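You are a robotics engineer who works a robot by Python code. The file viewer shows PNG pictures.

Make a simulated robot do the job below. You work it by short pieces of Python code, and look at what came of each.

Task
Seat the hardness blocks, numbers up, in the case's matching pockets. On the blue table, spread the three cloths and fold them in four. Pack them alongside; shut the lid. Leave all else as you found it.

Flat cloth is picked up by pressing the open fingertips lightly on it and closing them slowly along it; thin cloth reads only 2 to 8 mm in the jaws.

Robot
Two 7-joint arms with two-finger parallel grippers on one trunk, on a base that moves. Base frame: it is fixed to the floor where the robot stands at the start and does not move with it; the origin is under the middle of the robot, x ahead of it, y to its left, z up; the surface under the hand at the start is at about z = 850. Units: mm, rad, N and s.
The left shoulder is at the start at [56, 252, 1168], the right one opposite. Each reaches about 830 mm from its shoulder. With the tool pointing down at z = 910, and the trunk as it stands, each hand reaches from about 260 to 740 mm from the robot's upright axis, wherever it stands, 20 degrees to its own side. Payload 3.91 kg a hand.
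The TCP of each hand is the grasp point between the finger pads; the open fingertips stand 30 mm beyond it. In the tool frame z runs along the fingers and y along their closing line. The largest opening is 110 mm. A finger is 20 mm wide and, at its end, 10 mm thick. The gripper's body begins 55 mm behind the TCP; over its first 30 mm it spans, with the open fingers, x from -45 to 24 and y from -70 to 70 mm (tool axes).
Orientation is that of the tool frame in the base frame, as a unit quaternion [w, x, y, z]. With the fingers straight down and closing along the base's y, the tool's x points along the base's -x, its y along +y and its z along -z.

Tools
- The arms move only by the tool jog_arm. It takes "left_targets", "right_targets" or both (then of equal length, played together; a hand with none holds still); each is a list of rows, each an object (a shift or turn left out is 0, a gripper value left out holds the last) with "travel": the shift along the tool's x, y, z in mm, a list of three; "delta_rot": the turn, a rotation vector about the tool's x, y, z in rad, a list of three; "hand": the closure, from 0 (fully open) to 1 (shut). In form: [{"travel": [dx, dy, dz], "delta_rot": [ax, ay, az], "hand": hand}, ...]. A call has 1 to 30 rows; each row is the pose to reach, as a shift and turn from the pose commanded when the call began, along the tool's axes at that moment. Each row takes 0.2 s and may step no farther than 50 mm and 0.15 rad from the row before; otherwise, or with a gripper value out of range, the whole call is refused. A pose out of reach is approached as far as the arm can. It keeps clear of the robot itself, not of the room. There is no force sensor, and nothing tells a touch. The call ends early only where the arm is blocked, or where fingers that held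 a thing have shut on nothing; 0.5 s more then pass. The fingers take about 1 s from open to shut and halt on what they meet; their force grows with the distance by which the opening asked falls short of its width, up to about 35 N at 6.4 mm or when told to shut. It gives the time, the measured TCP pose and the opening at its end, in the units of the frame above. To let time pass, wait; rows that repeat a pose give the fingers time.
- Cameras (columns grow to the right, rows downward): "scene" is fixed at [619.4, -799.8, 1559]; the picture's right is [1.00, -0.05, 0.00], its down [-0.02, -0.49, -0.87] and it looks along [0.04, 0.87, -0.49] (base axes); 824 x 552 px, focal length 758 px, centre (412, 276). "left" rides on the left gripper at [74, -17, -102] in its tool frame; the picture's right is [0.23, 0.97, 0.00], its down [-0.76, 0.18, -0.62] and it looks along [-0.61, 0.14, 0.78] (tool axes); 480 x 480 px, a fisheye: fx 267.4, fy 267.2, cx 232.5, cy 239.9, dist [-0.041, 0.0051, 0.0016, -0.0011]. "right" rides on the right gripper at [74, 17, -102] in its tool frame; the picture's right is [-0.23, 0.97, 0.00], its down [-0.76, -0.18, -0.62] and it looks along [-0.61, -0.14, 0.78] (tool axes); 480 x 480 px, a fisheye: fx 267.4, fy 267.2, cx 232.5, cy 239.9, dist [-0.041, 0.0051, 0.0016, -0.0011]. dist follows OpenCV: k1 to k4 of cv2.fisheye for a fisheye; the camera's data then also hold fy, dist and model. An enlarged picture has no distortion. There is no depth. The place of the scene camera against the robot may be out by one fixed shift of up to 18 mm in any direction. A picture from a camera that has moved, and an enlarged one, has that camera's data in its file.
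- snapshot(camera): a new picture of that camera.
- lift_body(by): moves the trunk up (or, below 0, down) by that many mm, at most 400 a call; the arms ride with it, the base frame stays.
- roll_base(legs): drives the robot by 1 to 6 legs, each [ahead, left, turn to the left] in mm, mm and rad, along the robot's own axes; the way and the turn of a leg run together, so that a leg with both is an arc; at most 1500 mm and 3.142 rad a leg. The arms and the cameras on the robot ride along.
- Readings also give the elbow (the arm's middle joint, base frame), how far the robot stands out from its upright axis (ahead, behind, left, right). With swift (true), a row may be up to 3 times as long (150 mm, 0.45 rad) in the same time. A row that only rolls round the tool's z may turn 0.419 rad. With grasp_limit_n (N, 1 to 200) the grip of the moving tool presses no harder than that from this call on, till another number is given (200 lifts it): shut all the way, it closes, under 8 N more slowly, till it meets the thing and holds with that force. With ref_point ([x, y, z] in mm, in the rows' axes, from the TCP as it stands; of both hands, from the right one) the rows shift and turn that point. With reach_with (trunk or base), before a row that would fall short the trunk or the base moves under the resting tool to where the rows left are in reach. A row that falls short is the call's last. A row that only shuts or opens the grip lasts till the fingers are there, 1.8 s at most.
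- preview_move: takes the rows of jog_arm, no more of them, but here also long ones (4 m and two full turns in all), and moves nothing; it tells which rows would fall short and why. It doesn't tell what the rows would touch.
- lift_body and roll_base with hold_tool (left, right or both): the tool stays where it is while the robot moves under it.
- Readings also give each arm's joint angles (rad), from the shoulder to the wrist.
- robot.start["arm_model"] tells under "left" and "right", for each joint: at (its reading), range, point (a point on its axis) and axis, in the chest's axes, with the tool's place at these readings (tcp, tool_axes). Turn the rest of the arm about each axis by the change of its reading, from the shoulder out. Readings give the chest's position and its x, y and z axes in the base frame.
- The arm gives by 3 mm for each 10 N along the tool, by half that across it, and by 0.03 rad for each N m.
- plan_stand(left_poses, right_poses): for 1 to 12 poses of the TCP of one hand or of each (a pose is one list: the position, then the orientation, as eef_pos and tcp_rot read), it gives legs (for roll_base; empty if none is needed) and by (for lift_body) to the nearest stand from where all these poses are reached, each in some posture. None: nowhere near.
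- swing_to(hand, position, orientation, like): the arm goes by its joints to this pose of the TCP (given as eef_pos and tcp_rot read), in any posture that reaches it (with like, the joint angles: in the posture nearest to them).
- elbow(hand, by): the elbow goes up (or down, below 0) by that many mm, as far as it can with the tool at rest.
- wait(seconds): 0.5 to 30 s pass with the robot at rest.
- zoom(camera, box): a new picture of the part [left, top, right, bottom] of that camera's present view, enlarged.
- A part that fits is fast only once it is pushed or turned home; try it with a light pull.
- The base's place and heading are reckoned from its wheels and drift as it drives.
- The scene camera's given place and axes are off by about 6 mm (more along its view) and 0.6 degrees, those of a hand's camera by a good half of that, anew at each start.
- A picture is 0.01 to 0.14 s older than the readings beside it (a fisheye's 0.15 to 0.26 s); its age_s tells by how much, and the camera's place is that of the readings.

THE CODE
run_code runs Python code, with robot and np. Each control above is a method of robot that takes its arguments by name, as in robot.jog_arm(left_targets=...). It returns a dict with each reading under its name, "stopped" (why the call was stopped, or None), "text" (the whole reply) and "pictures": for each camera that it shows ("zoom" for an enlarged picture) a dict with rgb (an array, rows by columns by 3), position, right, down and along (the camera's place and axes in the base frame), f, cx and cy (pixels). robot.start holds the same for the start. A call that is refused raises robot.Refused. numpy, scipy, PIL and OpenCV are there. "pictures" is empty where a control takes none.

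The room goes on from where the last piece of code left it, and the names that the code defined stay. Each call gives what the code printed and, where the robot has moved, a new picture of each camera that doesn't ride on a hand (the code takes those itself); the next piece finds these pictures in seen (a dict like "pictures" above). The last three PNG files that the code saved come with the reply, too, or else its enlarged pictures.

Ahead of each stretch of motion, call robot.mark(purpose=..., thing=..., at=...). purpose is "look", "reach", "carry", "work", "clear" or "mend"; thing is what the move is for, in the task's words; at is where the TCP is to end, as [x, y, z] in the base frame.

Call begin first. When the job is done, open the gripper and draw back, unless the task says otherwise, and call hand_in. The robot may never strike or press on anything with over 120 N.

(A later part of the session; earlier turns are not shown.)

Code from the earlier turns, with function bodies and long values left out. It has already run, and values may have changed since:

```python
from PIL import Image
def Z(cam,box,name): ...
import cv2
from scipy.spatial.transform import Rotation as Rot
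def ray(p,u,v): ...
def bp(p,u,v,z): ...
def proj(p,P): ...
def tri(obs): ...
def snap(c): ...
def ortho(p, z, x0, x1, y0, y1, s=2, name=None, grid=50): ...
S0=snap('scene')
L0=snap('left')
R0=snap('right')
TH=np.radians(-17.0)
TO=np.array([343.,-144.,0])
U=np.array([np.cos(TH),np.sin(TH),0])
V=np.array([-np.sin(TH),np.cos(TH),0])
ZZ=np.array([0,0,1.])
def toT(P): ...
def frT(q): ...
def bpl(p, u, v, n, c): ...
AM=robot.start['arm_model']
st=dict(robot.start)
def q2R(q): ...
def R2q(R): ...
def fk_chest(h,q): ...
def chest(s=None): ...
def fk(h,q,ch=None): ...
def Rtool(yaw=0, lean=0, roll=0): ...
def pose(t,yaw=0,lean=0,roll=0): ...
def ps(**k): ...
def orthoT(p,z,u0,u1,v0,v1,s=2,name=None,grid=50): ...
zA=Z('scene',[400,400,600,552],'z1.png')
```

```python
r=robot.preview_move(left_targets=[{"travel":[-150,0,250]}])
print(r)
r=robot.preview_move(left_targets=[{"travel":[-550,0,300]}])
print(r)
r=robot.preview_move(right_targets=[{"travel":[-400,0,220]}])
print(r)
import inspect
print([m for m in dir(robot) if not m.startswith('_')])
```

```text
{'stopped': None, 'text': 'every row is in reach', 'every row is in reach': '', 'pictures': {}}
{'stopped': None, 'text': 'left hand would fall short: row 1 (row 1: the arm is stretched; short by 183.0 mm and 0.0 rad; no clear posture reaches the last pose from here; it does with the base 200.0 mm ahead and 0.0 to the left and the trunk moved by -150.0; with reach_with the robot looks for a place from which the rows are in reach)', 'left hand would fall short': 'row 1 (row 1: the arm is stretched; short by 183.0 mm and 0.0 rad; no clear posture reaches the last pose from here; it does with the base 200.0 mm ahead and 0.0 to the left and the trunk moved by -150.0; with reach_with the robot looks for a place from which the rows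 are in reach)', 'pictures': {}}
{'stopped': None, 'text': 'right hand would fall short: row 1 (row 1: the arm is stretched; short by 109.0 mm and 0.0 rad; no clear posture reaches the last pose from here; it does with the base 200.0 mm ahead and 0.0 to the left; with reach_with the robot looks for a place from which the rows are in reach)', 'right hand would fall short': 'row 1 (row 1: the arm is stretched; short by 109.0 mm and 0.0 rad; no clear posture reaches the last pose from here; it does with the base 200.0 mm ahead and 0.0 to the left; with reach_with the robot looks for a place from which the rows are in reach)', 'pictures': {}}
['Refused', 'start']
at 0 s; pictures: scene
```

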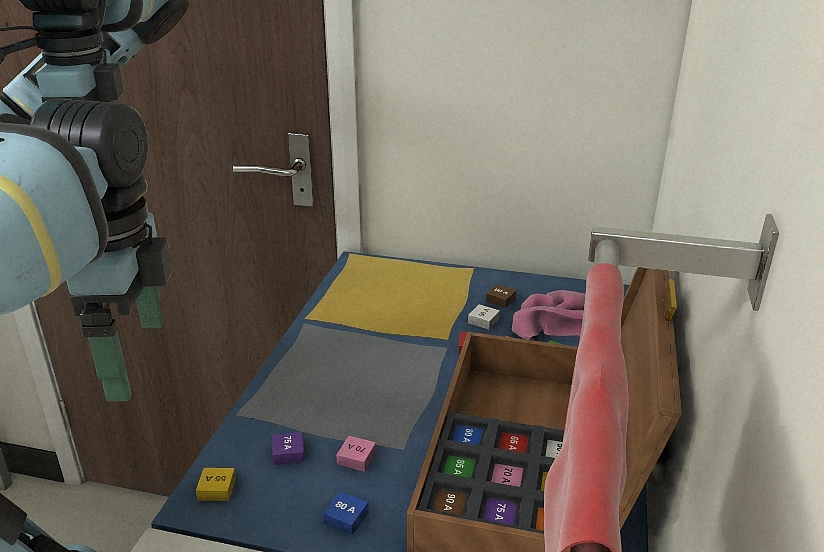

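```python
from scipy.optimize import least_squares
def ik_step(h,q,P,R,ch,n=30,lam=1e-3):
    q=np.array(q,float);lo,hi=np.array(AM[h]['range']).T
    for _ in range(n):
        p,Rc,pts,axs=fk(h,q,ch)
        e=np.r_[(P-p)/300,Rot.from_matrix(R@Rc.T).as_rotvec()]
        if np.linalg.norm(e)<1e-4:break
        J=np.vstack([np.cross(axs,p-pts).T/300,axs.T])
        dq=J.T@np.linalg.solve(J@J.T+lam*np.eye(6),e)
        m=np.abs(dq).max()
        if m>0.3:dq*=0.3/m
        q=q+dq
    return q,np.linalg.norm(e)
def ik_path(h,q,P,R,ch,steps=12):
    p0,R0,_,_=fk(h,q,ch);rv=Rot.from_matrix(R@R0.T).as_rotvec()
    for s in np.linspace(0,1,steps+1)[1:]:
        q,e=ik_step(h,q,p0+s*(P-p0),Rot.from_rotvec(rv*s).as_matrix()@R0,ch)
    return q,e
def chest_at(u,v,hd,dz=0):
    c0=np.array([37.4,0.1,1175.5+dz]);C0=np.array([[0.9159, 0.0, -0.4014], [0.0, 1.0, 0.0], [0.4014, 0.0, 0.9159]]).T
    Rz=Rot.from_euler('z',TH+np.radians(hd)).as_matrix()
    return frT([u,v,0])+Rz@c0,Rz@C0
def swivel(h,q,ch,n=60):
    lo,hi=np.array(AM[h]['range']).T;P,R,_,_=fk(h,q,ch);out=[]
    for sg in(1,-1):
        qq=q.copy();prev=None;o=[]
        for i in range(n):
            p,Rc,pts,axs=fk(h,qq,ch)
            J=np.vstack([np.cross(axs,p-pts).T/300,axs.T]);nv=np.linalg.svd(J)[2][-1]
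            if prev is None: nv=nv*np.sign(nv[2])*sg
            elif nv@prev<0:nv=-nv
            prev=nv;qq,_=ik_step(h,qq+0.1*nv,P,R,ch)
            o.append((qq.copy(),toT(fk(h,qq,ch)[2][3]),bool(((qq>lo)&(qq<hi)).all())))
        out=o[::-1]+out if sg==-1 else o
    return out
for stand in [(-200,200,-30),(-200,150,-25),(-170,170,0)]:
    ch=chest_at(*stand);print('stand',stand,'shoulder',toT(fk('left',st['left_joint angles'],ch)[2][1]))
    q=np.array(st['left_joint angles'])
    for t,yw in [([60,70,890],0),([460,50,945],0),([340,170,945],0),([370,590,890],0),([330,410,890],0)]:
        qq,e=ik_path('left',q,frT(t),Rtool(yw),ch)
        sw=[s for s in swivel('left',qq,ch,25) if s[2]]
        print(t,'err',round(e,4),qq,'elbow',toT(fk('left',qq,ch)[2][3]).round(), 'arc',sw[0][1].round() if sw else None,sw[-1][1].round() if sw else None)
```

```text
stand (-200, 200, -30) shoulder [ -25.7   390.47 1167.47]
[60, 70, 890] err 0.0 [ 2.17  0.16 -2.02  2.21  1.47 -1.12  2.55] elbow [ 273.  248. 1216.] arc [  89.  155. 1375.] [230. 303. 970.]
[460, 50, 945] err 0.0 [ 2.02  0.37 -1.77  0.97  1.7  -1.44  1.11] elbow [ 299.  311. 1172.] arc [ 274.  267. 1250.] [ 241.  242. 1032.]
[340, 170, 945] err 0.0 [ 2.1   0.85 -1.82  1.87  1.6  -1.4   1.53] elbow [ 298.  471. 1188.] arc [ 275.  415. 1311.] [ 269.  448. 1021.]
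[370, 590, 890] err 0.0 [ 2.09  1.82 -1.91  1.77  1.5  -1.34  0.49] elbow [  92.  703. 1151.] arc [  78.  686. 1051.] [ 165.  626. 1308.]
[330, 410, 890] err 0.0001 [ 2.    1.56 -1.88  2.12  1.42 -1.33  1.1 ] elbow [ 169.  662. 1159.] arc [ 171.  661. 1163.] [ 161.  664. 1126.]
stand (-200, 150, -25) shoulder [ -42.96  354.93 1167.47]
[60, 70, 890] err 0.0 [ 2.16  0.2  -2.03  2.31  1.41 -1.14  2.54] elbow [ 272.  252. 1212.] arc [  86.  133. 1381.] [219. 308. 965.]
[460, 50, 945] err 0.0 [ 2.02  0.37 -1.76  1.01  1.69 -1.44  1.07] elbow [ 287.  303. 1172.] arc [ 264.  257. 1255.] [ 240.  240. 1031.]
[340, 170, 945] err 0.0 [ 2.09  0.86 -1.81  1.88  1.59 -1.4   1.44] elbow [ 271.  467. 1186.] arc [ 255.  411. 1309.] [ 244.  440. 1020.]
[370, 590, 890] err 0.0 [ 2.06  1.72 -1.89  1.63  1.55 -1.32  0.35] elbow [  81.  665. 1157.] arc [  70.  661. 1093.] [ 133.  617. 1276.]
[330, 410, 890] err 0.0001 [ 1.99  1.53 -1.86  2.04  1.44 -1.32  0.96] elbow [ 136.  637. 1159.] arc [ 139.  635. 1172.] [ 118.  634. 1080.]
stand (-170, 170, 0) shoulder [-114.28  422.1  1167.47]
[60, 70, 890] err 0.0 [ 2.2  -0.27 -1.96  1.98  1.6  -1.08  2.2 ] elbow [ 195.  308. 1223.] arc [ 155.  271. 1294.] [147. 346. 973.]
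[460, 50, 945] err 0.1356 [ 1.93 -0.59 -1.79 -0.03  1.78 -1.51  0.56] elbow [ 145.  213. 1146.] arc None None
[340, 170, 945] err 0.0 [ 2.07  0.17 -1.79  1.44  1.68 -1.38  1.26] elbow [ 218.  448. 1190.] arc [ 172.  348. 1323.] [ 188.  416. 1026.]
[370, 590, 890] err 0.0 [ 1.91  1.01 -1.73  1.45  1.56 -1.35  0.44] elbow [  86.  689. 1149.] arc [ 113.  657. 1238.] [ 81. 613. 975.]
[330, 410, 890] err 0.0 [ 1.96  0.8  -1.8   1.77  1.5  -1.33  0.98] elbow [ 138.  640. 1155.] arc [ 162.  571. 1283.] [101. 586. 971.]
at 0 s; pictures: none, as the robot has not moved
```

```python
LOG=[]
def upd(r):
    for k,v in r.items():
        if k not in('pictures',): st[k]=v
    if r.get('stopped'): print('STOPPED:',r['stopped'])
    return r
def tcp(h): return np.array(st[h+'_eef_pos']),q2R(st[h+'_tcp_rot'])
def show(hs=('left','right')):
    for h in hs:
        p,R=tcp(h);zt=R[:,2];yt=R[:,1]
        print(h,'T',toT(p).round(1),'yaw',round(np.degrees(np.arctan2(-yt@U,yt@V)),1),'z-axis',np.array([zt@U,zt@V,zt[2]]).round(3),'grip',st[h+'_grip_width'],'elbow',toT(st[h+'_elbow']).round(),'q',np.array(st[h+'_joint angles']))
    x,y,hd=st['robot x, y, heading'];print('t',st['t'],'robot',toT([x,y,0])[:2].round(1),round(np.degrees(hd-TH),1),'out',st['stands out'],'chest',st['chest position'])
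def leg_to(u,v,hd):
    x,y,h0=st['robot x, y, heading'];P=frT([u,v,0]);d=np.array([P[0]-x,P[1]-y])
    d=np.array([[np.cos(h0),np.sin(h0)],[-np.sin(h0),np.cos(h0)]])@d
    th=TH+np.radians(hd)-h0
    if abs(th)>1e-6:
        Vm=np.array([[np.sin(th),-(1-np.cos(th))],[1-np.cos(th),np.sin(th)]])/th;d=np.linalg.solve(Vm,d)
    return [float(d[0]),float(d[1]),float(th)]
lg=leg_to(-190,140,-20);print(lg)
robot.mark(purpose='reach',thing='hardness blocks',at=[float(x) for x in frT([109,126,1247])])
r=upd(robot.roll_base(legs=[lg]));print(r['text']);show()
L1=snap('left');R1=snap('right')
Image.fromarray(L1['rgb']).resize((960,960),Image.LANCZOS).save('left.png')
Image.fromarray(R1['rgb']).resize((960,960),Image.LANCZOS).save('right.png')
```

```text
[181.32544010018836, 110.92811099335118, -0.649771823237902]
STOPPED: stopped in leg 1: the robot was blocked (the scanner: something stands in the base's way); the commanded pose is now the measured one
t: 6.0
left_eef_pos: [444.2, -8.1, 1246.8]
left_tcp_rot: [-0.001, 0.241, 0.971, -0.006]
left_grip_width: 110.0
left_joint angles: [2.649, 0.513, -1.349, 2.032, 2.347, -1.742, 1.662]
left_elbow: [590.0, 254.9, 1360.8]
right_eef_pos: [406.6, -302.7, 1151.6]
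right_tcp_rot: [0.0, 0.244, 0.97, 0.002]
right_grip_width: 110.0
right_joint angles: [2.459, 0.808, -1.566, 2.056, -1.114, 1.717, -1.852]
right_elbow: [176.0, -500.0, 1283.0]
trunk travel left (down, up): [-428.0, 86.0]
robot x, y, heading: [149.5, 46.4, -0.485]
stands out: [440.0, 280.0, 460.0, 530.0]
chest position: [183.3, 29.8, 1175.4]
chest axes: [[0.809, -0.4294, -0.4014], [0.4689, 0.8833, 0.0], [0.3546, -0.1882, 0.9159]]
stopped in leg 1: the robot was blocked (the scanner: something stands in the base's way); the commanded pose is now the measured one
left T [  57.   159.5 1246.8] yaw -10.9 z-axis [-0.   -0.01 -1.  ] grip 110.0 elbow [ 120.  454. 1361.] q [ 2.65  0.51 -1.35  2.03  2.35 -1.74  1.66]
right T [ 107.2 -133.2 1151.6] yaw -11.2 z-axis [-0.  0. -1.] grip 110.0 elbow [ -56. -389. 1283.] q [ 2.46  0.81 -1.57  2.06 -1.11  1.72 -1.85]
t 6.0 robot [-240.7  125.5] -10.8 out [440.0, 280.0, 460.0, 530.0] chest [183.3, 29.8, 1175.4]
at 6 s; pictures: scene, left.png, right.png
```

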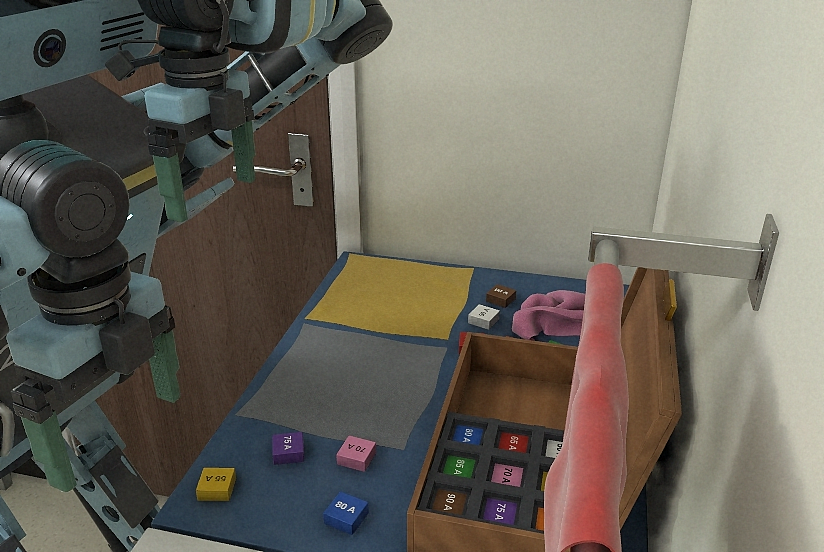

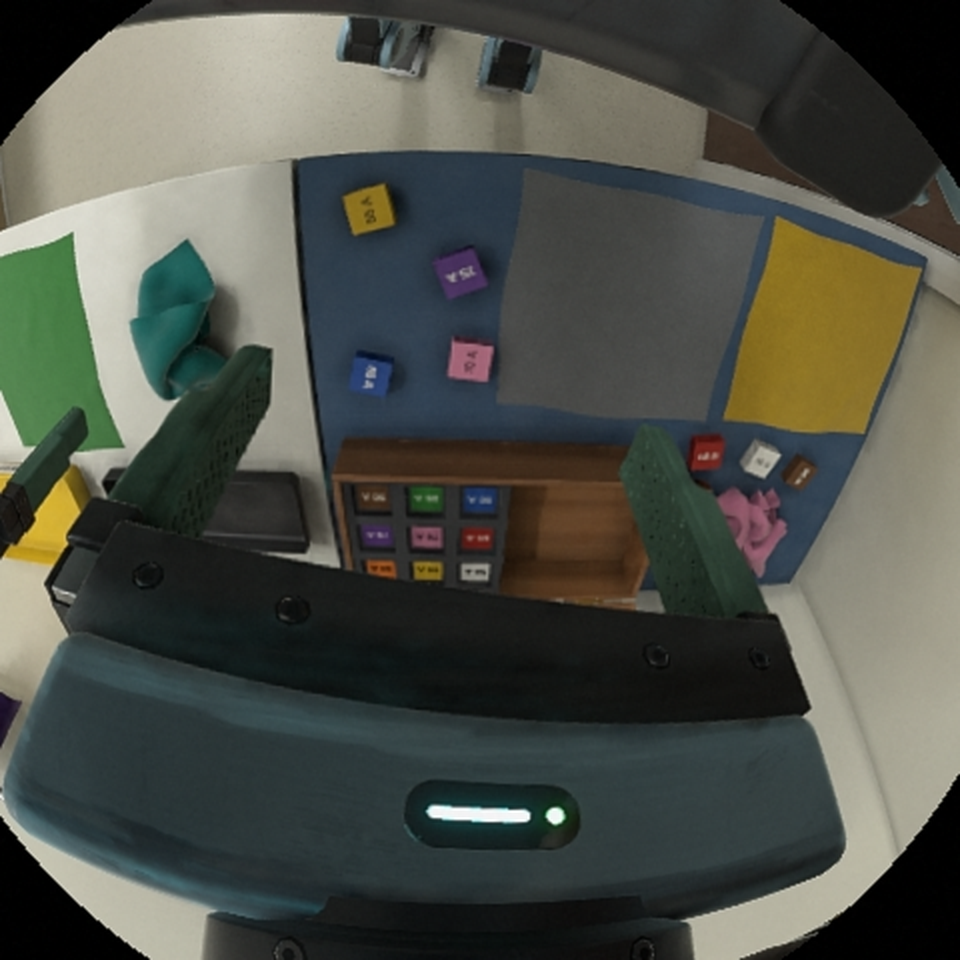

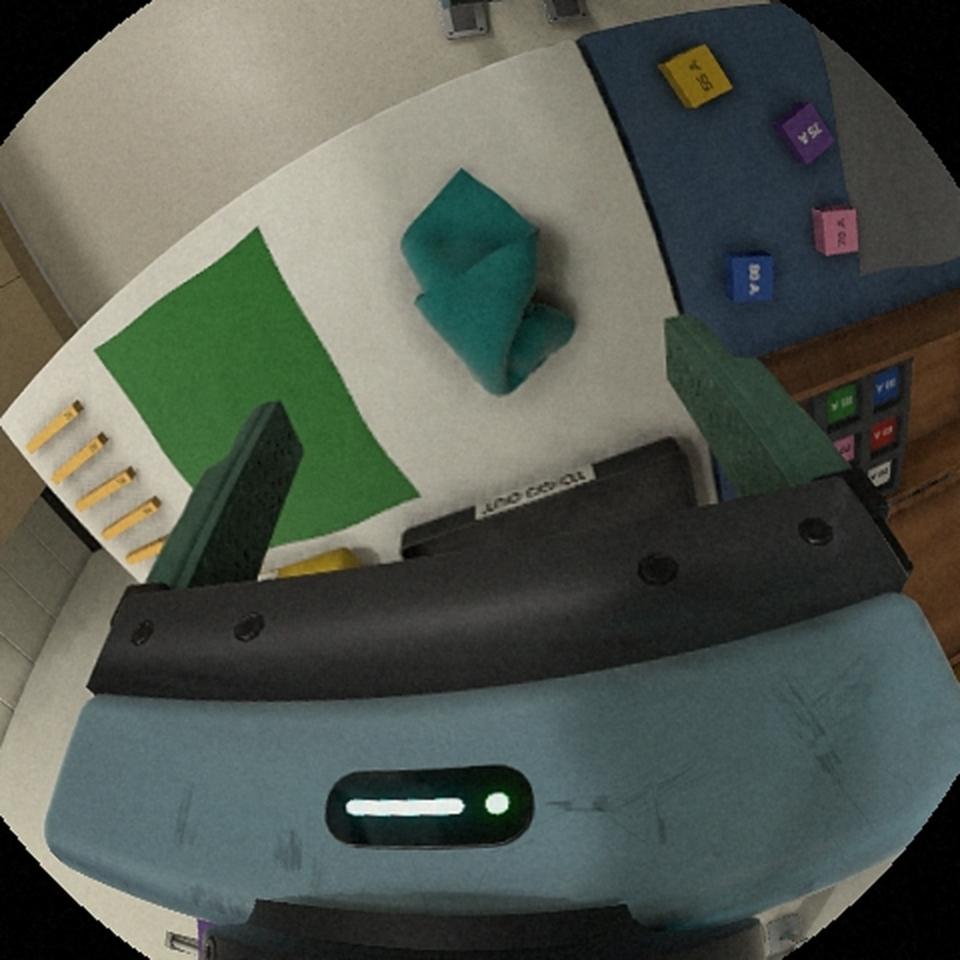

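```python
for u,v in [(348,175),(374,186)]: print('leg foot',toT(bp(L0,u/2,v/2,0)))
print('far leg',toT(bp(L0,592/2,305/2,0)))
zL=Z('left',[155,205,275,305],'z1.png')
zL2=Z('left',[300,195,420,305],'z2.png')
zR=Z('right',[360,140,480,270],'z3.png')
```

```text
leg foot [ 60.43 -37.37   0.  ]
leg foot [58.09 35.84  0.  ]
far leg [ 50.72 686.02   0.  ]
z1.png (480, 480, 3) {'position': array([ 370.9,   12.7, 1349.6]), 'right': array([ 0.25,  0.97, -0.01]), 'down': array([ 0.76, -0.19,  0.62]), 'along': array([ 0.6 , -0.17, -0.78]), 'f': 1019.1, 'cx': 312.3, 'cy': 177.8, 'age_s': 0.251}
z2.png (480, 480, 3) {'position': array([ 370.9,   12.7, 1349.6]), 'right': array([ 0.25,  0.97, -0.01]), 'down': array([ 0.76, -0.19,  0.62]), 'along': array([ 0.6 , -0.17, -0.78]), 'f': 753.7, 'cx': -195.5, 'cy': 202.0, 'age_s': 0.251}
z3.png (480, 480, 3) {'position': array([ 349.5, -253.2, 1253.3]), 'right': array([0.66, 0.75, 0.  ]), 'down': array([ 0.59, -0.52,  0.62]), 'along': array([ 0.47, -0.41, -0.78]), 'f': 459.3, 'cx': -241.4, 'cy': 345.4, 'age_s': 0.214}
at 6 s; pictures: z1.png, z2.png, z3.png
```

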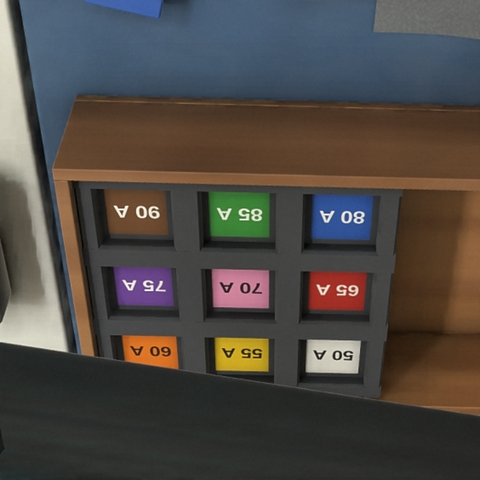

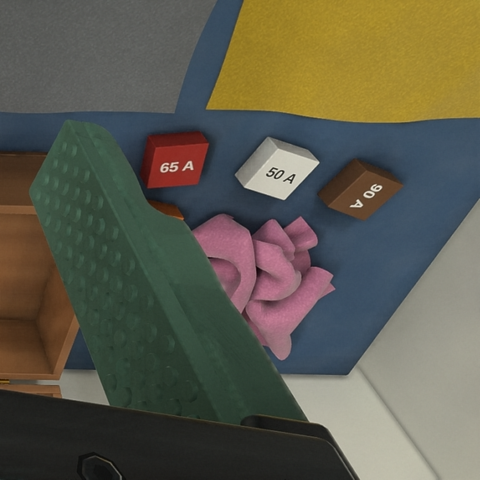

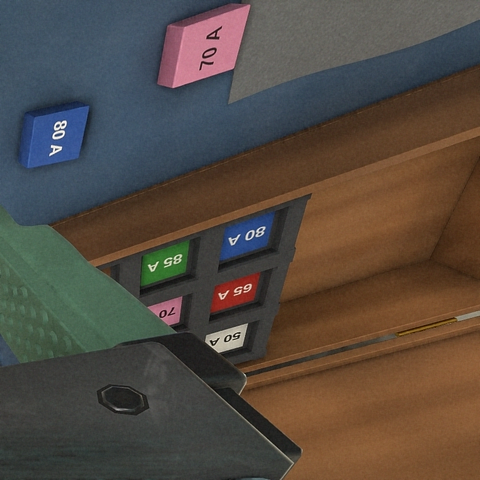

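```python
def T3(obs,nm=''):
    X,res=tri(obs);print(nm,toT(X).round(1),res);return toT(X)
# label far-left corners (high u, high v)
T3([(zA,349,104),(zL,370,240),(zR,268,244)],'80 label corner')
T3([(zA,517,130),(zL,363,307),(zR,253,300)],'65 label corner')
T3([(zA,321,215),(zL,269,236),(zR,187,267)],'85 label corner')
T3([(zA,497,247),(zL,269,306)],'70 label corner')
T3([(zA,291,339),(zL,167,234)],'90 label corner')
T3([(zA,474,374),(zL,173,304)],'75 label corner')
T3([(zA,75,412),(zL,53,169)],'case top front right')
T3([(S0,467,333),(L1,649/2,470/2)],'case top front left?')
T3([(zA,361,88),(zL,376,250)],'80 pocket top corner')
T3([(zA,306,318),(zL,175,250)],'90 pocket top corner')
T3([(S0,216,478),(L1,369/2,209/2),(R1,702/2,72/2)],'yellow top')
T3([(S0,346,505),(L1,371/2,377/2),(R1,752/2,280/2)],'blue top')
T3([(S0,152,526),(L1,298/2,159/2),(R1,583/2,38/2)],'table corner')
T3([(S0,404,449),(L1,497/2,403/2),(R1,860/2,275/2)],'grey corner')
T3([(S0,447,347),(L1,706/2,420/2)],'grey corner far left')
T3([(L0,472/2,565/2),(L1,706/2,420/2)],'grey corner far left LL')
T3([(L0,304/2,490/2),(L1,497/2,403/2)],'grey corner LL')
T3([(L0,402/2,329/2),(L1,525/2,169/2)],'grey corner near LL')
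_=orthoT(L1,857,-50,600,-50,760,1.3,'o1.png')
```

```text
80 label corner [361.4 200.7 915.4] [4.6 5.4 3.6]
65 label corner [419.5 201.5 914.2] [3.4 3.3 2.5]
85 label corner [361.2 144.4 914.3] [4.3 6.2 5. ]
70 label corner [421.4 142.6 914.4] [4.1 4.1]
90 label corner [364.1  83.8 916.5] [4.5 4.5]
75 label corner [421.5  84.7 915.2] [4.4 4.4]
case top front right [309.7  27.7 928.8] [5.6 5.6]
case top front left? [300.9 363.1 931.5] [10.6 10.6]
80 pocket top corner [366.2 202.4 921. ] [4.4 4.4]
90 pocket top corner [368.7  88.4 923.4] [5.6 5.6]
yellow top [ 51.7  71.  878.1] [5.  5.3 4.3]
blue top [222.6  66.8 877.8] [3.9 5.4 2.1]
table corner [  2.7   0.7 855.8] [6.2 4.  4.7]
grey corner [258.2 196.8 859.8] [3.6 4.9 3.3]
grey corner far left [265.  440.1 860.1] [2.2 2.2]
grey corner far left LL [261.2 436.5 870. ] [0.1 0.1]
grey corner LL [262.6 197.4 861.9] [0.1 0.1]
grey corner near LL [ 17.4 209.1 857.8] [2.2 2.2]
at 6 s; pictures: o1.png
```

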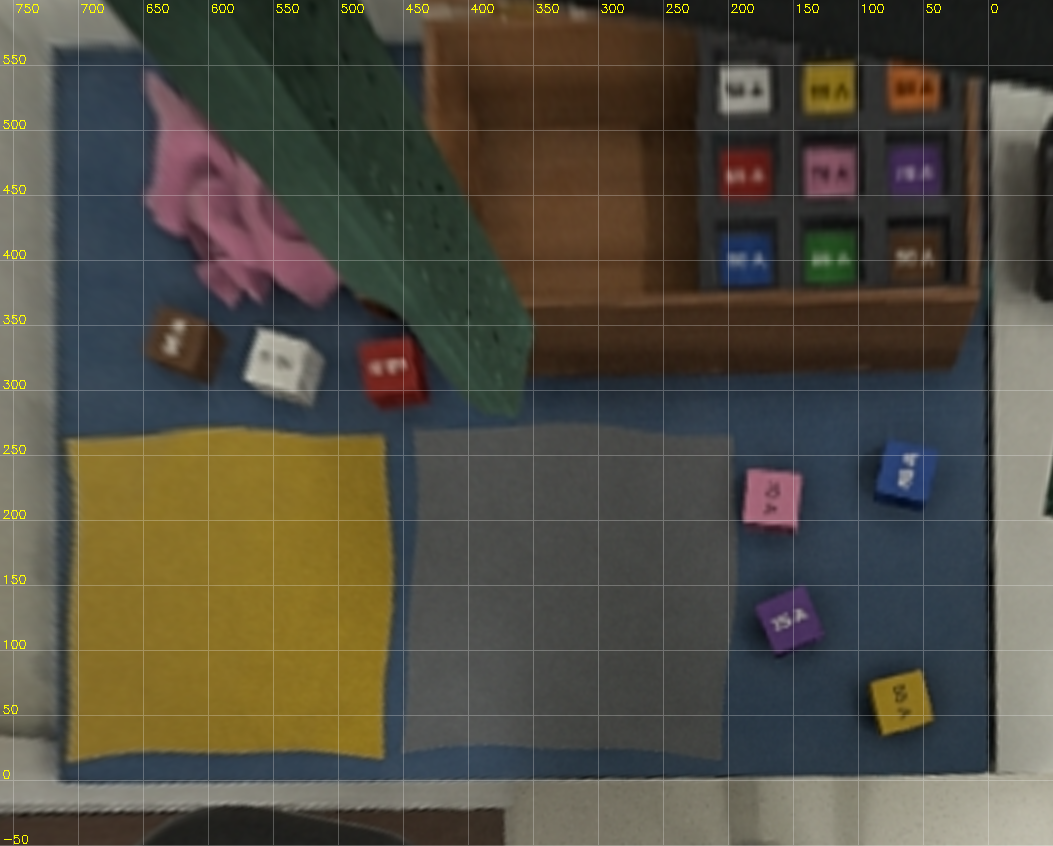

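```python
def toolpts(h,pts):
    p,R=tcp(h);return p+np.array(pts,float)@R.T
def drawpts(p,P,name,lines=None,scale=2,col=(255,0,0)):
    im=np.array(Image.fromarray(p['rgb']).resize((p['rgb'].shape[1]*scale,p['rgb'].shape[0]*scale),Image.LANCZOS))
    uv=(proj(p,P)+0.5)*scale-0.5
    for a in uv: cv2.circle(im,(int(round(a[0])),int(round(a[1]))),3,col,-1)
    for i,j in (lines or []): cv2.line(im,tuple(np.round(uv[i]).astype(int)),tuple(np.round(uv[j]).astype(int)),col,1,cv2.LINE_AA)
    Image.fromarray(im).save(name);return im
def fbox(sg,w=55):
    return [[x,sg*y,z] for z in (30,0) for (x,y) in ((10,w),(-10,w),(-10,w+10),(10,w+10))]
BL=[(0,1),(1,2),(2,3),(3,0),(0,4),(1,5),(2,6),(3,7)]
f1=Z('left',[85,155,165,235],'z1.png');f2=Z('left',[295,195,375,275],'z2.png')
drawpts(f1,toolpts('left',fbox(-1)),'z1.png',BL);drawpts(f2,toolpts('left',fbox(1)),'z2.png',BL)
for stand in [(-241,125,-35),(-241,160,-35),(-241,160,-42)]:
    ch=chest_at(*stand);print('stand',stand,'shoulder',toT(fk('left',st['left_joint angles'],ch)[2][1]))
    q=np.array(st['left_joint angles'])
    for t,yw in [([52,71,900],15),([52,71,900],-75),([462,67,960],0),([462,67,960],-90),([347,183,960],0),([320,607,900],-18),([305,452,900],8),([450,430,900],-90)]:
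        qq,e=ik_path('left',q,frT(t),Rtool(yw),ch)
        print(t,yw,'err',round(e,4),qq,'elbow',toT(fk('left',qq,ch)[2][3]).round())
```

```text
z1.png (480, 480, 3) {'position': array([ 370.9,   12.7, 1349.6]), 'right': array([ 0.25,  0.97, -0.01]), 'down': array([ 0.76, -0.19,  0.62]), 'along': array([ 0.6 , -0.17, -0.78]), 'f': 1211.1, 'cx': 792.9, 'cy': 479.8, 'age_s': 0.251}
z2.png (480, 480, 3) {'position': array([ 370.9,   12.7, 1349.6]), 'right': array([ 0.25,  0.97, -0.01]), 'down': array([ 0.76, -0.19,  0.62]), 'along': array([ 0.6 , -0.17, -0.78]), 'f': 1306.9, 'cx': -311.9, 'cy': 267.3, 'age_s': 0.251}
stand (-241, 125, -35) shoulder [ -50.76  299.55 1167.47]
[52, 71, 900] 15 err 0.0 [ 2.18  0.52 -2.08  2.49  1.34 -1.19  2.85] elbow [ 276.  245. 1211.]
[52, 71, 900] -75 err 0.0 [ 1.98  0.6  -1.9   2.49  1.31 -1.37  1.22] elbow [ 282.  266. 1158.]
[462, 67, 960] 0 err 0.0 [ 2.05  0.75 -1.75  1.19  1.66 -1.47  1.05] elbow [ 283.  317. 1179.]
[462, 67, 960] -90 err 0.0 [ 1.96  0.76 -1.58  1.19  1.56 -1.54 -0.52] elbow [ 283.  318. 1160.]
[347, 183, 960] 0 err 0.0 [ 2.11  1.23 -1.78  1.93  1.58 -1.47  1.3 ] elbow [ 237.  470. 1179.]
[320, 607, 900] -18 err 0.0 [ 2.29  2.1  -1.91  1.61  1.42 -1.5  -0.16] elbow [  13.  623. 1115.]
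[305, 452, 900] 8 err 0.0 [ 2.15  1.97 -1.92  2.01  1.43 -1.42  0.81] elbow [  49.  617. 1140.]
[450, 430, 900] -90 err 0.0 [ 1.88  1.53 -1.7   1.43  1.6  -1.34 -1.07] elbow [ 173.  547. 1159.]
stand (-241, 160, -35) shoulder [ -50.76  334.55 1167.47]
[52, 71, 900] 15 err 0.0 [ 2.19  0.43 -2.06  2.38  1.4  -1.16  2.82] elbow [ 269.  250. 1218.]
[52, 71, 900] -75 err 0.0 [ 2.    0.5  -1.88  2.38  1.35 -1.35  1.21] elbow [ 277.  270. 1163.]
[462, 67, 960] 0 err 0.0 [ 2.04  0.65 -1.75  1.09  1.68 -1.47  1.05] elbow [ 283.  317. 1178.]
[462, 67, 960] -90 err 0.0 [ 1.96  0.65 -1.58  1.09  1.57 -1.54 -0.52] elbow [ 283.  318. 1160.]
[347, 183, 960] 0 err 0.0 [ 2.11  1.13 -1.78  1.88  1.59 -1.46  1.35] elbow [ 252.  475. 1183.]
[320, 607, 900] -18 err 0.0 [ 2.24  2.08 -1.91  1.71  1.43 -1.48 -0.05] elbow [  17.  659. 1123.]
[305, 452, 900] 8 err 0.0 [ 2.11  1.9  -1.91  2.06  1.43 -1.4   0.93] elbow [  71.  645. 1147.]
[450, 430, 900] -90 err 0.0 [ 1.86  1.49 -1.68  1.47  1.58 -1.35 -0.98] elbow [ 184.  572. 1158.]
stand (-241, 160, -42) shoulder [ -30.91  310.06 1167.47]
[52, 71, 900] 15 err 0.0 [ 2.19  0.55 -2.09  2.48  1.34 -1.18  2.93] elbow [ 289.  226. 1213.]
[52, 71, 900] -75 err 0.0 [ 1.99  0.62 -1.91  2.48  1.31 -1.37  1.31] elbow [ 297.  246. 1160.]
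[462, 67, 960] 0 err 0.0 [ 2.06  0.88 -1.76  1.28  1.65 -1.46  1.12] elbow [ 302.  330. 1180.]
[462, 67, 960] -90 err 0.0 [ 1.96  0.89 -1.58  1.28  1.56 -1.54 -0.45] elbow [ 302.  331. 1161.]
[347, 183, 960] 0 err 0.0 [ 2.13  1.35 -1.79  1.99  1.57 -1.49  1.38] elbow [ 258.  477. 1176.]
[320, 607, 900] -18 err 0.0 [ 2.39  2.31 -1.86  1.71  1.31 -1.63 -0.15] elbow [  12.  629. 1079.]
[305, 452, 900] 8 err 0.0 [ 2.21  2.14 -1.94  2.09  1.38 -1.49  0.85] elbow [  54.  630. 1121.]
[450, 430, 900] -90 err 0.0 [ 1.94  1.7  -1.77  1.54  1.58 -1.33 -1.  ] elbow [ 183.  567. 1162.]
at 6 s; pictures: z1.png, z2.png
```

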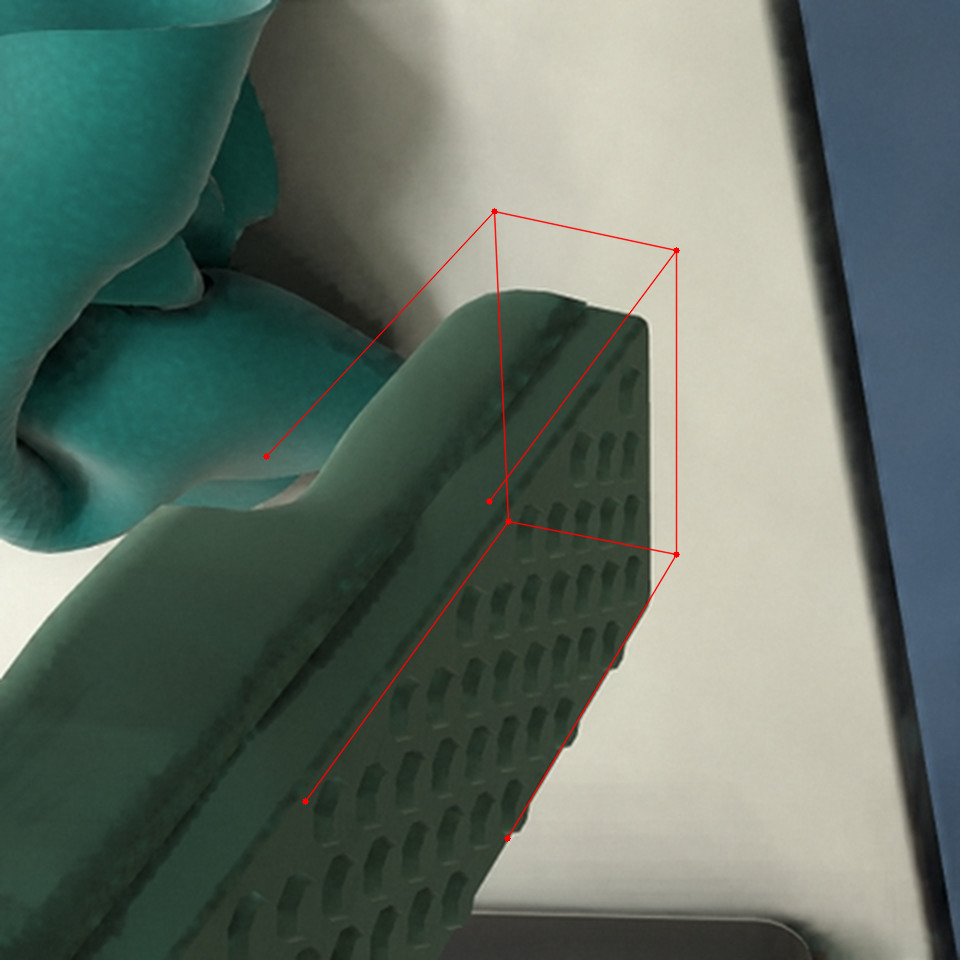

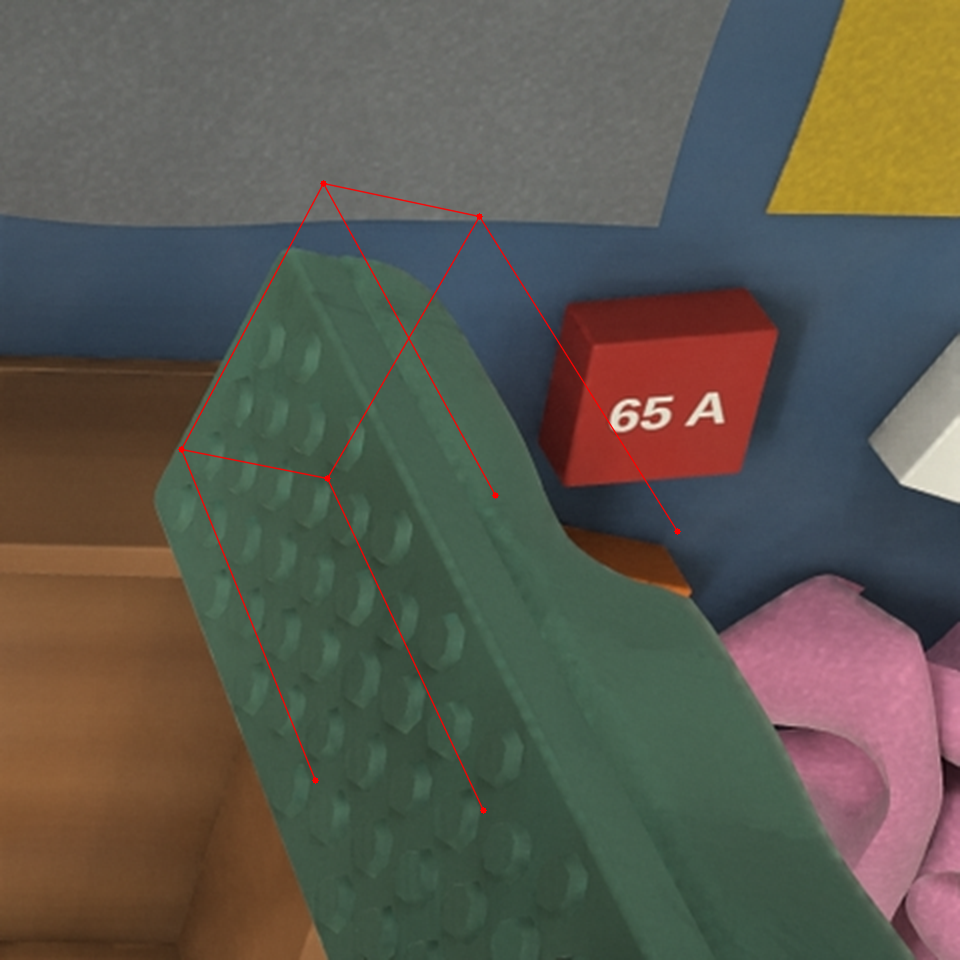

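```python
def camtool(h,p):
    P,R=tcp(h);q=dict(p)
    q['position']=R.T@(p['position']-P)
    for k in('right','down','along'): q[k]=R.T@p[k]
    return q
def px2(u,v,s=2): return (u+0.5)/s-0.5,(v+0.5)/s-0.5
t1=camtool('left',f1);t2=camtool('left',f2)
print(t1['position'],t1['right'],t1['down'],t1['along'])
obs=[(t1,648,316,1,-1),(t1,650,599,-1,-1),(t2,289,245,1,1),(t2,154,498,-1,1)]
def res(x):
    o=[]
    for t,u,v,sx,sy in obs:
        o+=list(proj(t,np.array([sx*x[3],sy*55,30])-x[:3])[0]-np.array(px2(u,v)))
    return o
s=least_squares(res,[0,0,0,10]);print(s.x,np.array(res(s.x)))
g1=Z('right',[100,185,180,265],'z1.png');g2=Z('right',[315,140,395,220],'z2.png')
drawpts(g1,toolpts('right',fbox(-1)),'z1.png',BL);drawpts(g2,toolpts('right',fbox(1)),'z2.png',BL)
```

```text
[  74.42  -17.13 -102.67] [ 0.23  0.97 -0.  ] [-0.76  0.18 -0.62] [-0.61  0.14  0.78]
[3.06 1.07 1.79 9.57] [-0.09 -0.1  -0.13  1.33 -0.34 -0.06  0.61 -1.18]
z1.png (480, 480, 3) {'position': array([ 349.5, -253.2, 1253.3]), 'right': array([0.66, 0.75, 0.  ]), 'down': array([ 0.59, -0.52,  0.62]), 'along': array([ 0.47, -0.41, -0.78]), 'f': 1341.7, 'cx': 747.4, 'cy': 324.8, 'age_s': 0.214}
z2.png (480, 480, 3) {'position': array([ 349.5, -253.2, 1253.3]), 'right': array([0.66, 0.75, 0.  ]), 'down': array([ 0.59, -0.52,  0.62]), 'along': array([ 0.47, -0.41, -0.78]), 'f': 1093.6, 'cx': -350.9, 'cy': 537.9, 'age_s': 0.214}
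at 6 s; pictures: z1.png, z2.png
```

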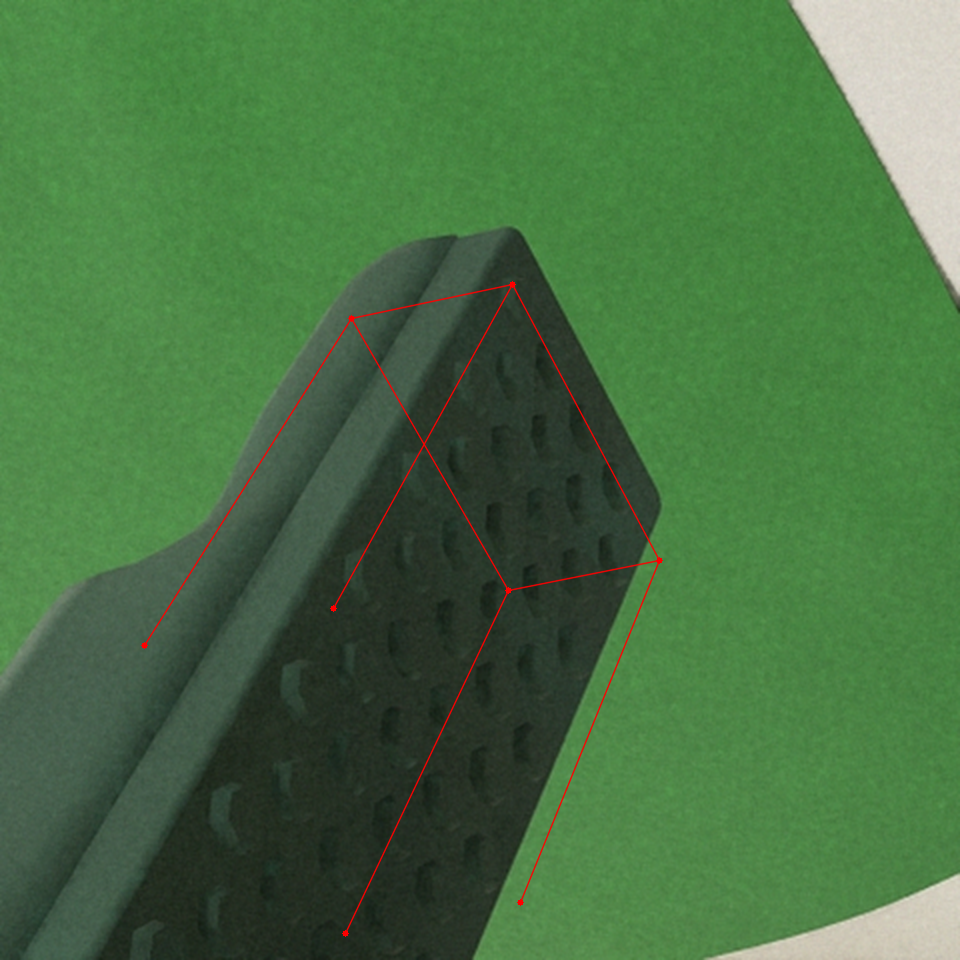

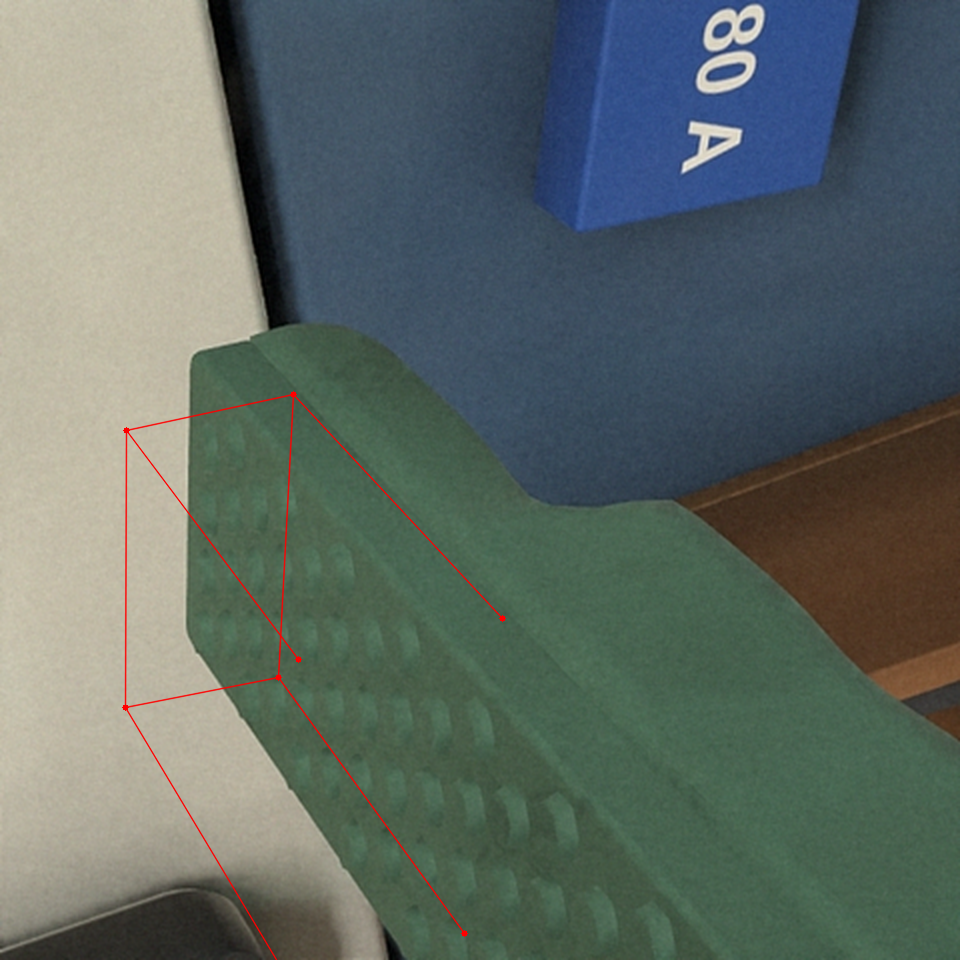

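```python
CO={'left':s.x[:3].copy()}
t1=camtool('right',g1);t2=camtool('right',g2)
obs=[(t1,513,225,1,-1),(t1,663,503,-1,-1),(t2,192,352,1,1),(t2,187,640,-1,1)]
s=least_squares(res,[0,0,0,10]);print(s.x,np.array(res(s.x)),t1['position'])
CO['right']=s.x[:3].copy()
def fix(c,p):
    p=dict(p)
    if c in CO: p['position']=p['position']+tcp(c)[1]@CO[c]
    return p
def snap(c,name=None):
    p=fix(c,robot.snapshot(camera=c)['pictures'][c])
    if name: Image.fromarray(p['rgb']).resize((p['rgb'].shape[1]*2,p['rgb'].shape[0]*2),Image.LANCZOS).save(name)
    return p
def Z(cam,box,name=None,scale=None):
    p=fix(cam,robot.zoom(camera=cam,box=[int(round(b)) for b in box])['pictures']['zoom'])
    if name:
        sc=scale or (1 if cam=='scene' else 2)
        Image.fromarray(p['rgb']).resize((p['rgb'].shape[1]*sc,p['rgb'].shape[0]*sc),Image.LANCZOS).save(name)
    return p
lg=leg_to(-243,135,-35);print(lg)
robot.mark(purpose='reach',thing='hardness blocks',at=[float(x) for x in frT([42,45,1247])])
r=upd(robot.roll_base(legs=[lg]));show()
L2=snap('left','left.png')
```

```text
[-5.21 -3.22  2.45  9.68] [ 0.2  -2.78 -1.01 -0.77  0.76  2.64  0.06  1.3 ] [  73.82   16.99 -101.56]
[-5.84391185188407, 7.914507966774609, -0.4225712110370513]
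left T [  42.6   44.3 1246.9] yaw -35.2 z-axis [-0.01 -0.01 -1.  ] grip 110.0 elbow [ 221.  287. 1361.] q [ 2.65  0.51 -1.35  2.03  2.35 -1.74  1.66]
right T [ -32.1 -243.4 1151.4] yaw -35.6 z-axis [ 0.  0. -1.] grip 110.0 elbow [-287. -410. 1283.] q [ 2.46  0.81 -1.57  2.06 -1.11  1.72 -1.85]
t 7.7 robot [-241.3  131. ] -35.3 out [440.0, 280.0, 460.0, 530.0] chest [174.5, 28.0, 1175.5]
at 8 s; pictures: scene, left.png
```

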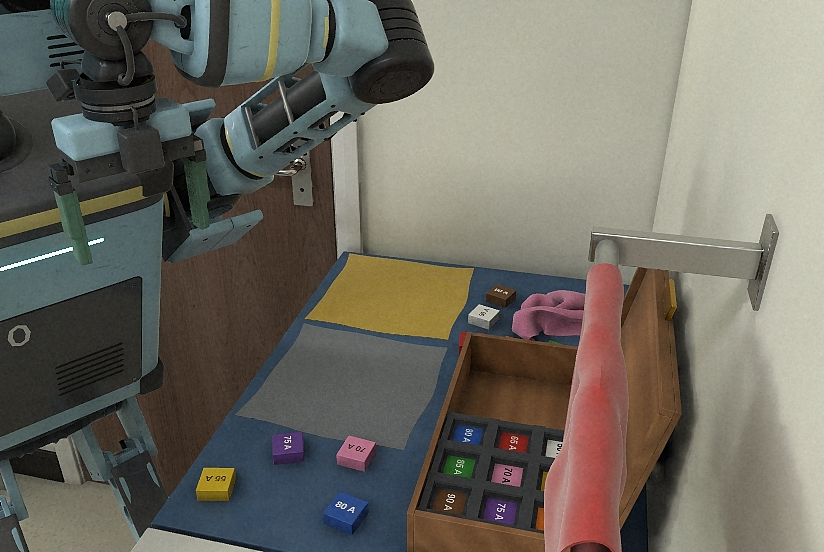

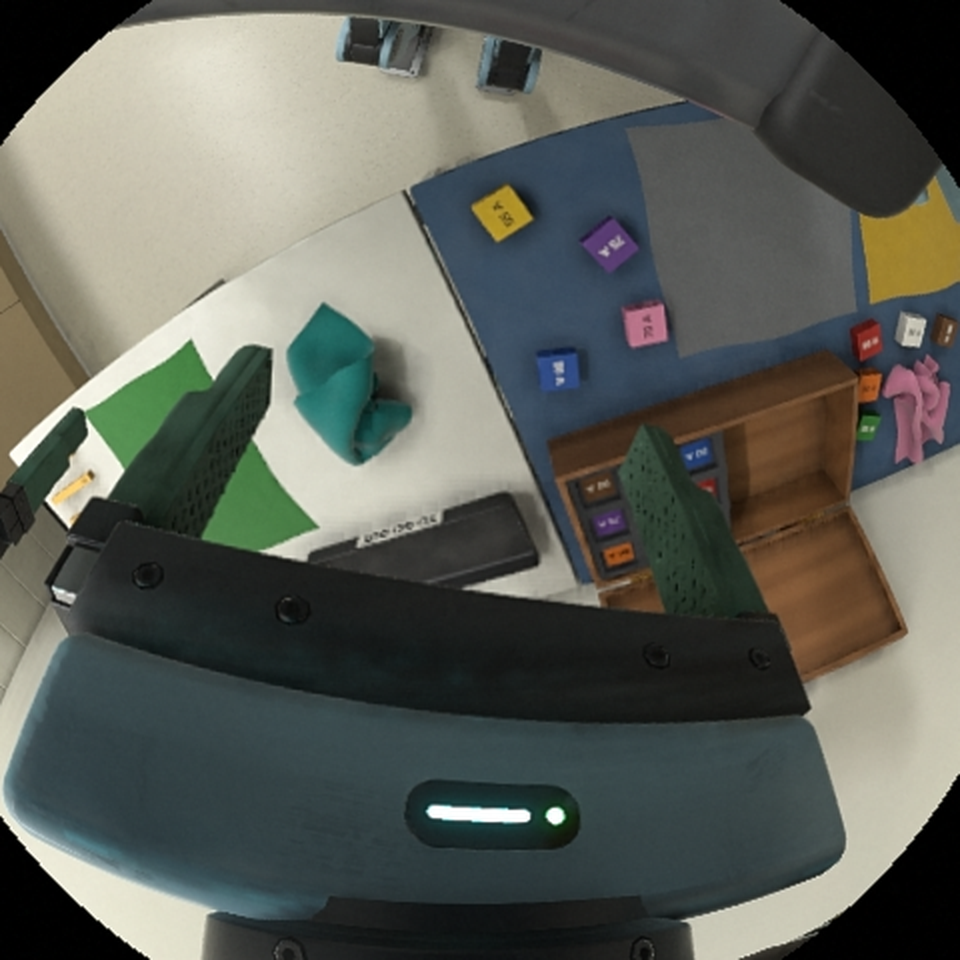

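```python
a1=Z('left',[405,150,480,240],'z1.png')
a2=Z('left',[225,80,345,205],'z2.png')
a3=Z('left',[340,220,470,350],'z3.png')
for a in(a1,a2,a3):print(a['f'],a['cx'],a['cy'])
```

```text
624.1 -480.6 414.1
765.8 48.1 580.3
463.9 -199.5 107.6
at 8 s; pictures: z1.png, z2.png, z3.png
```

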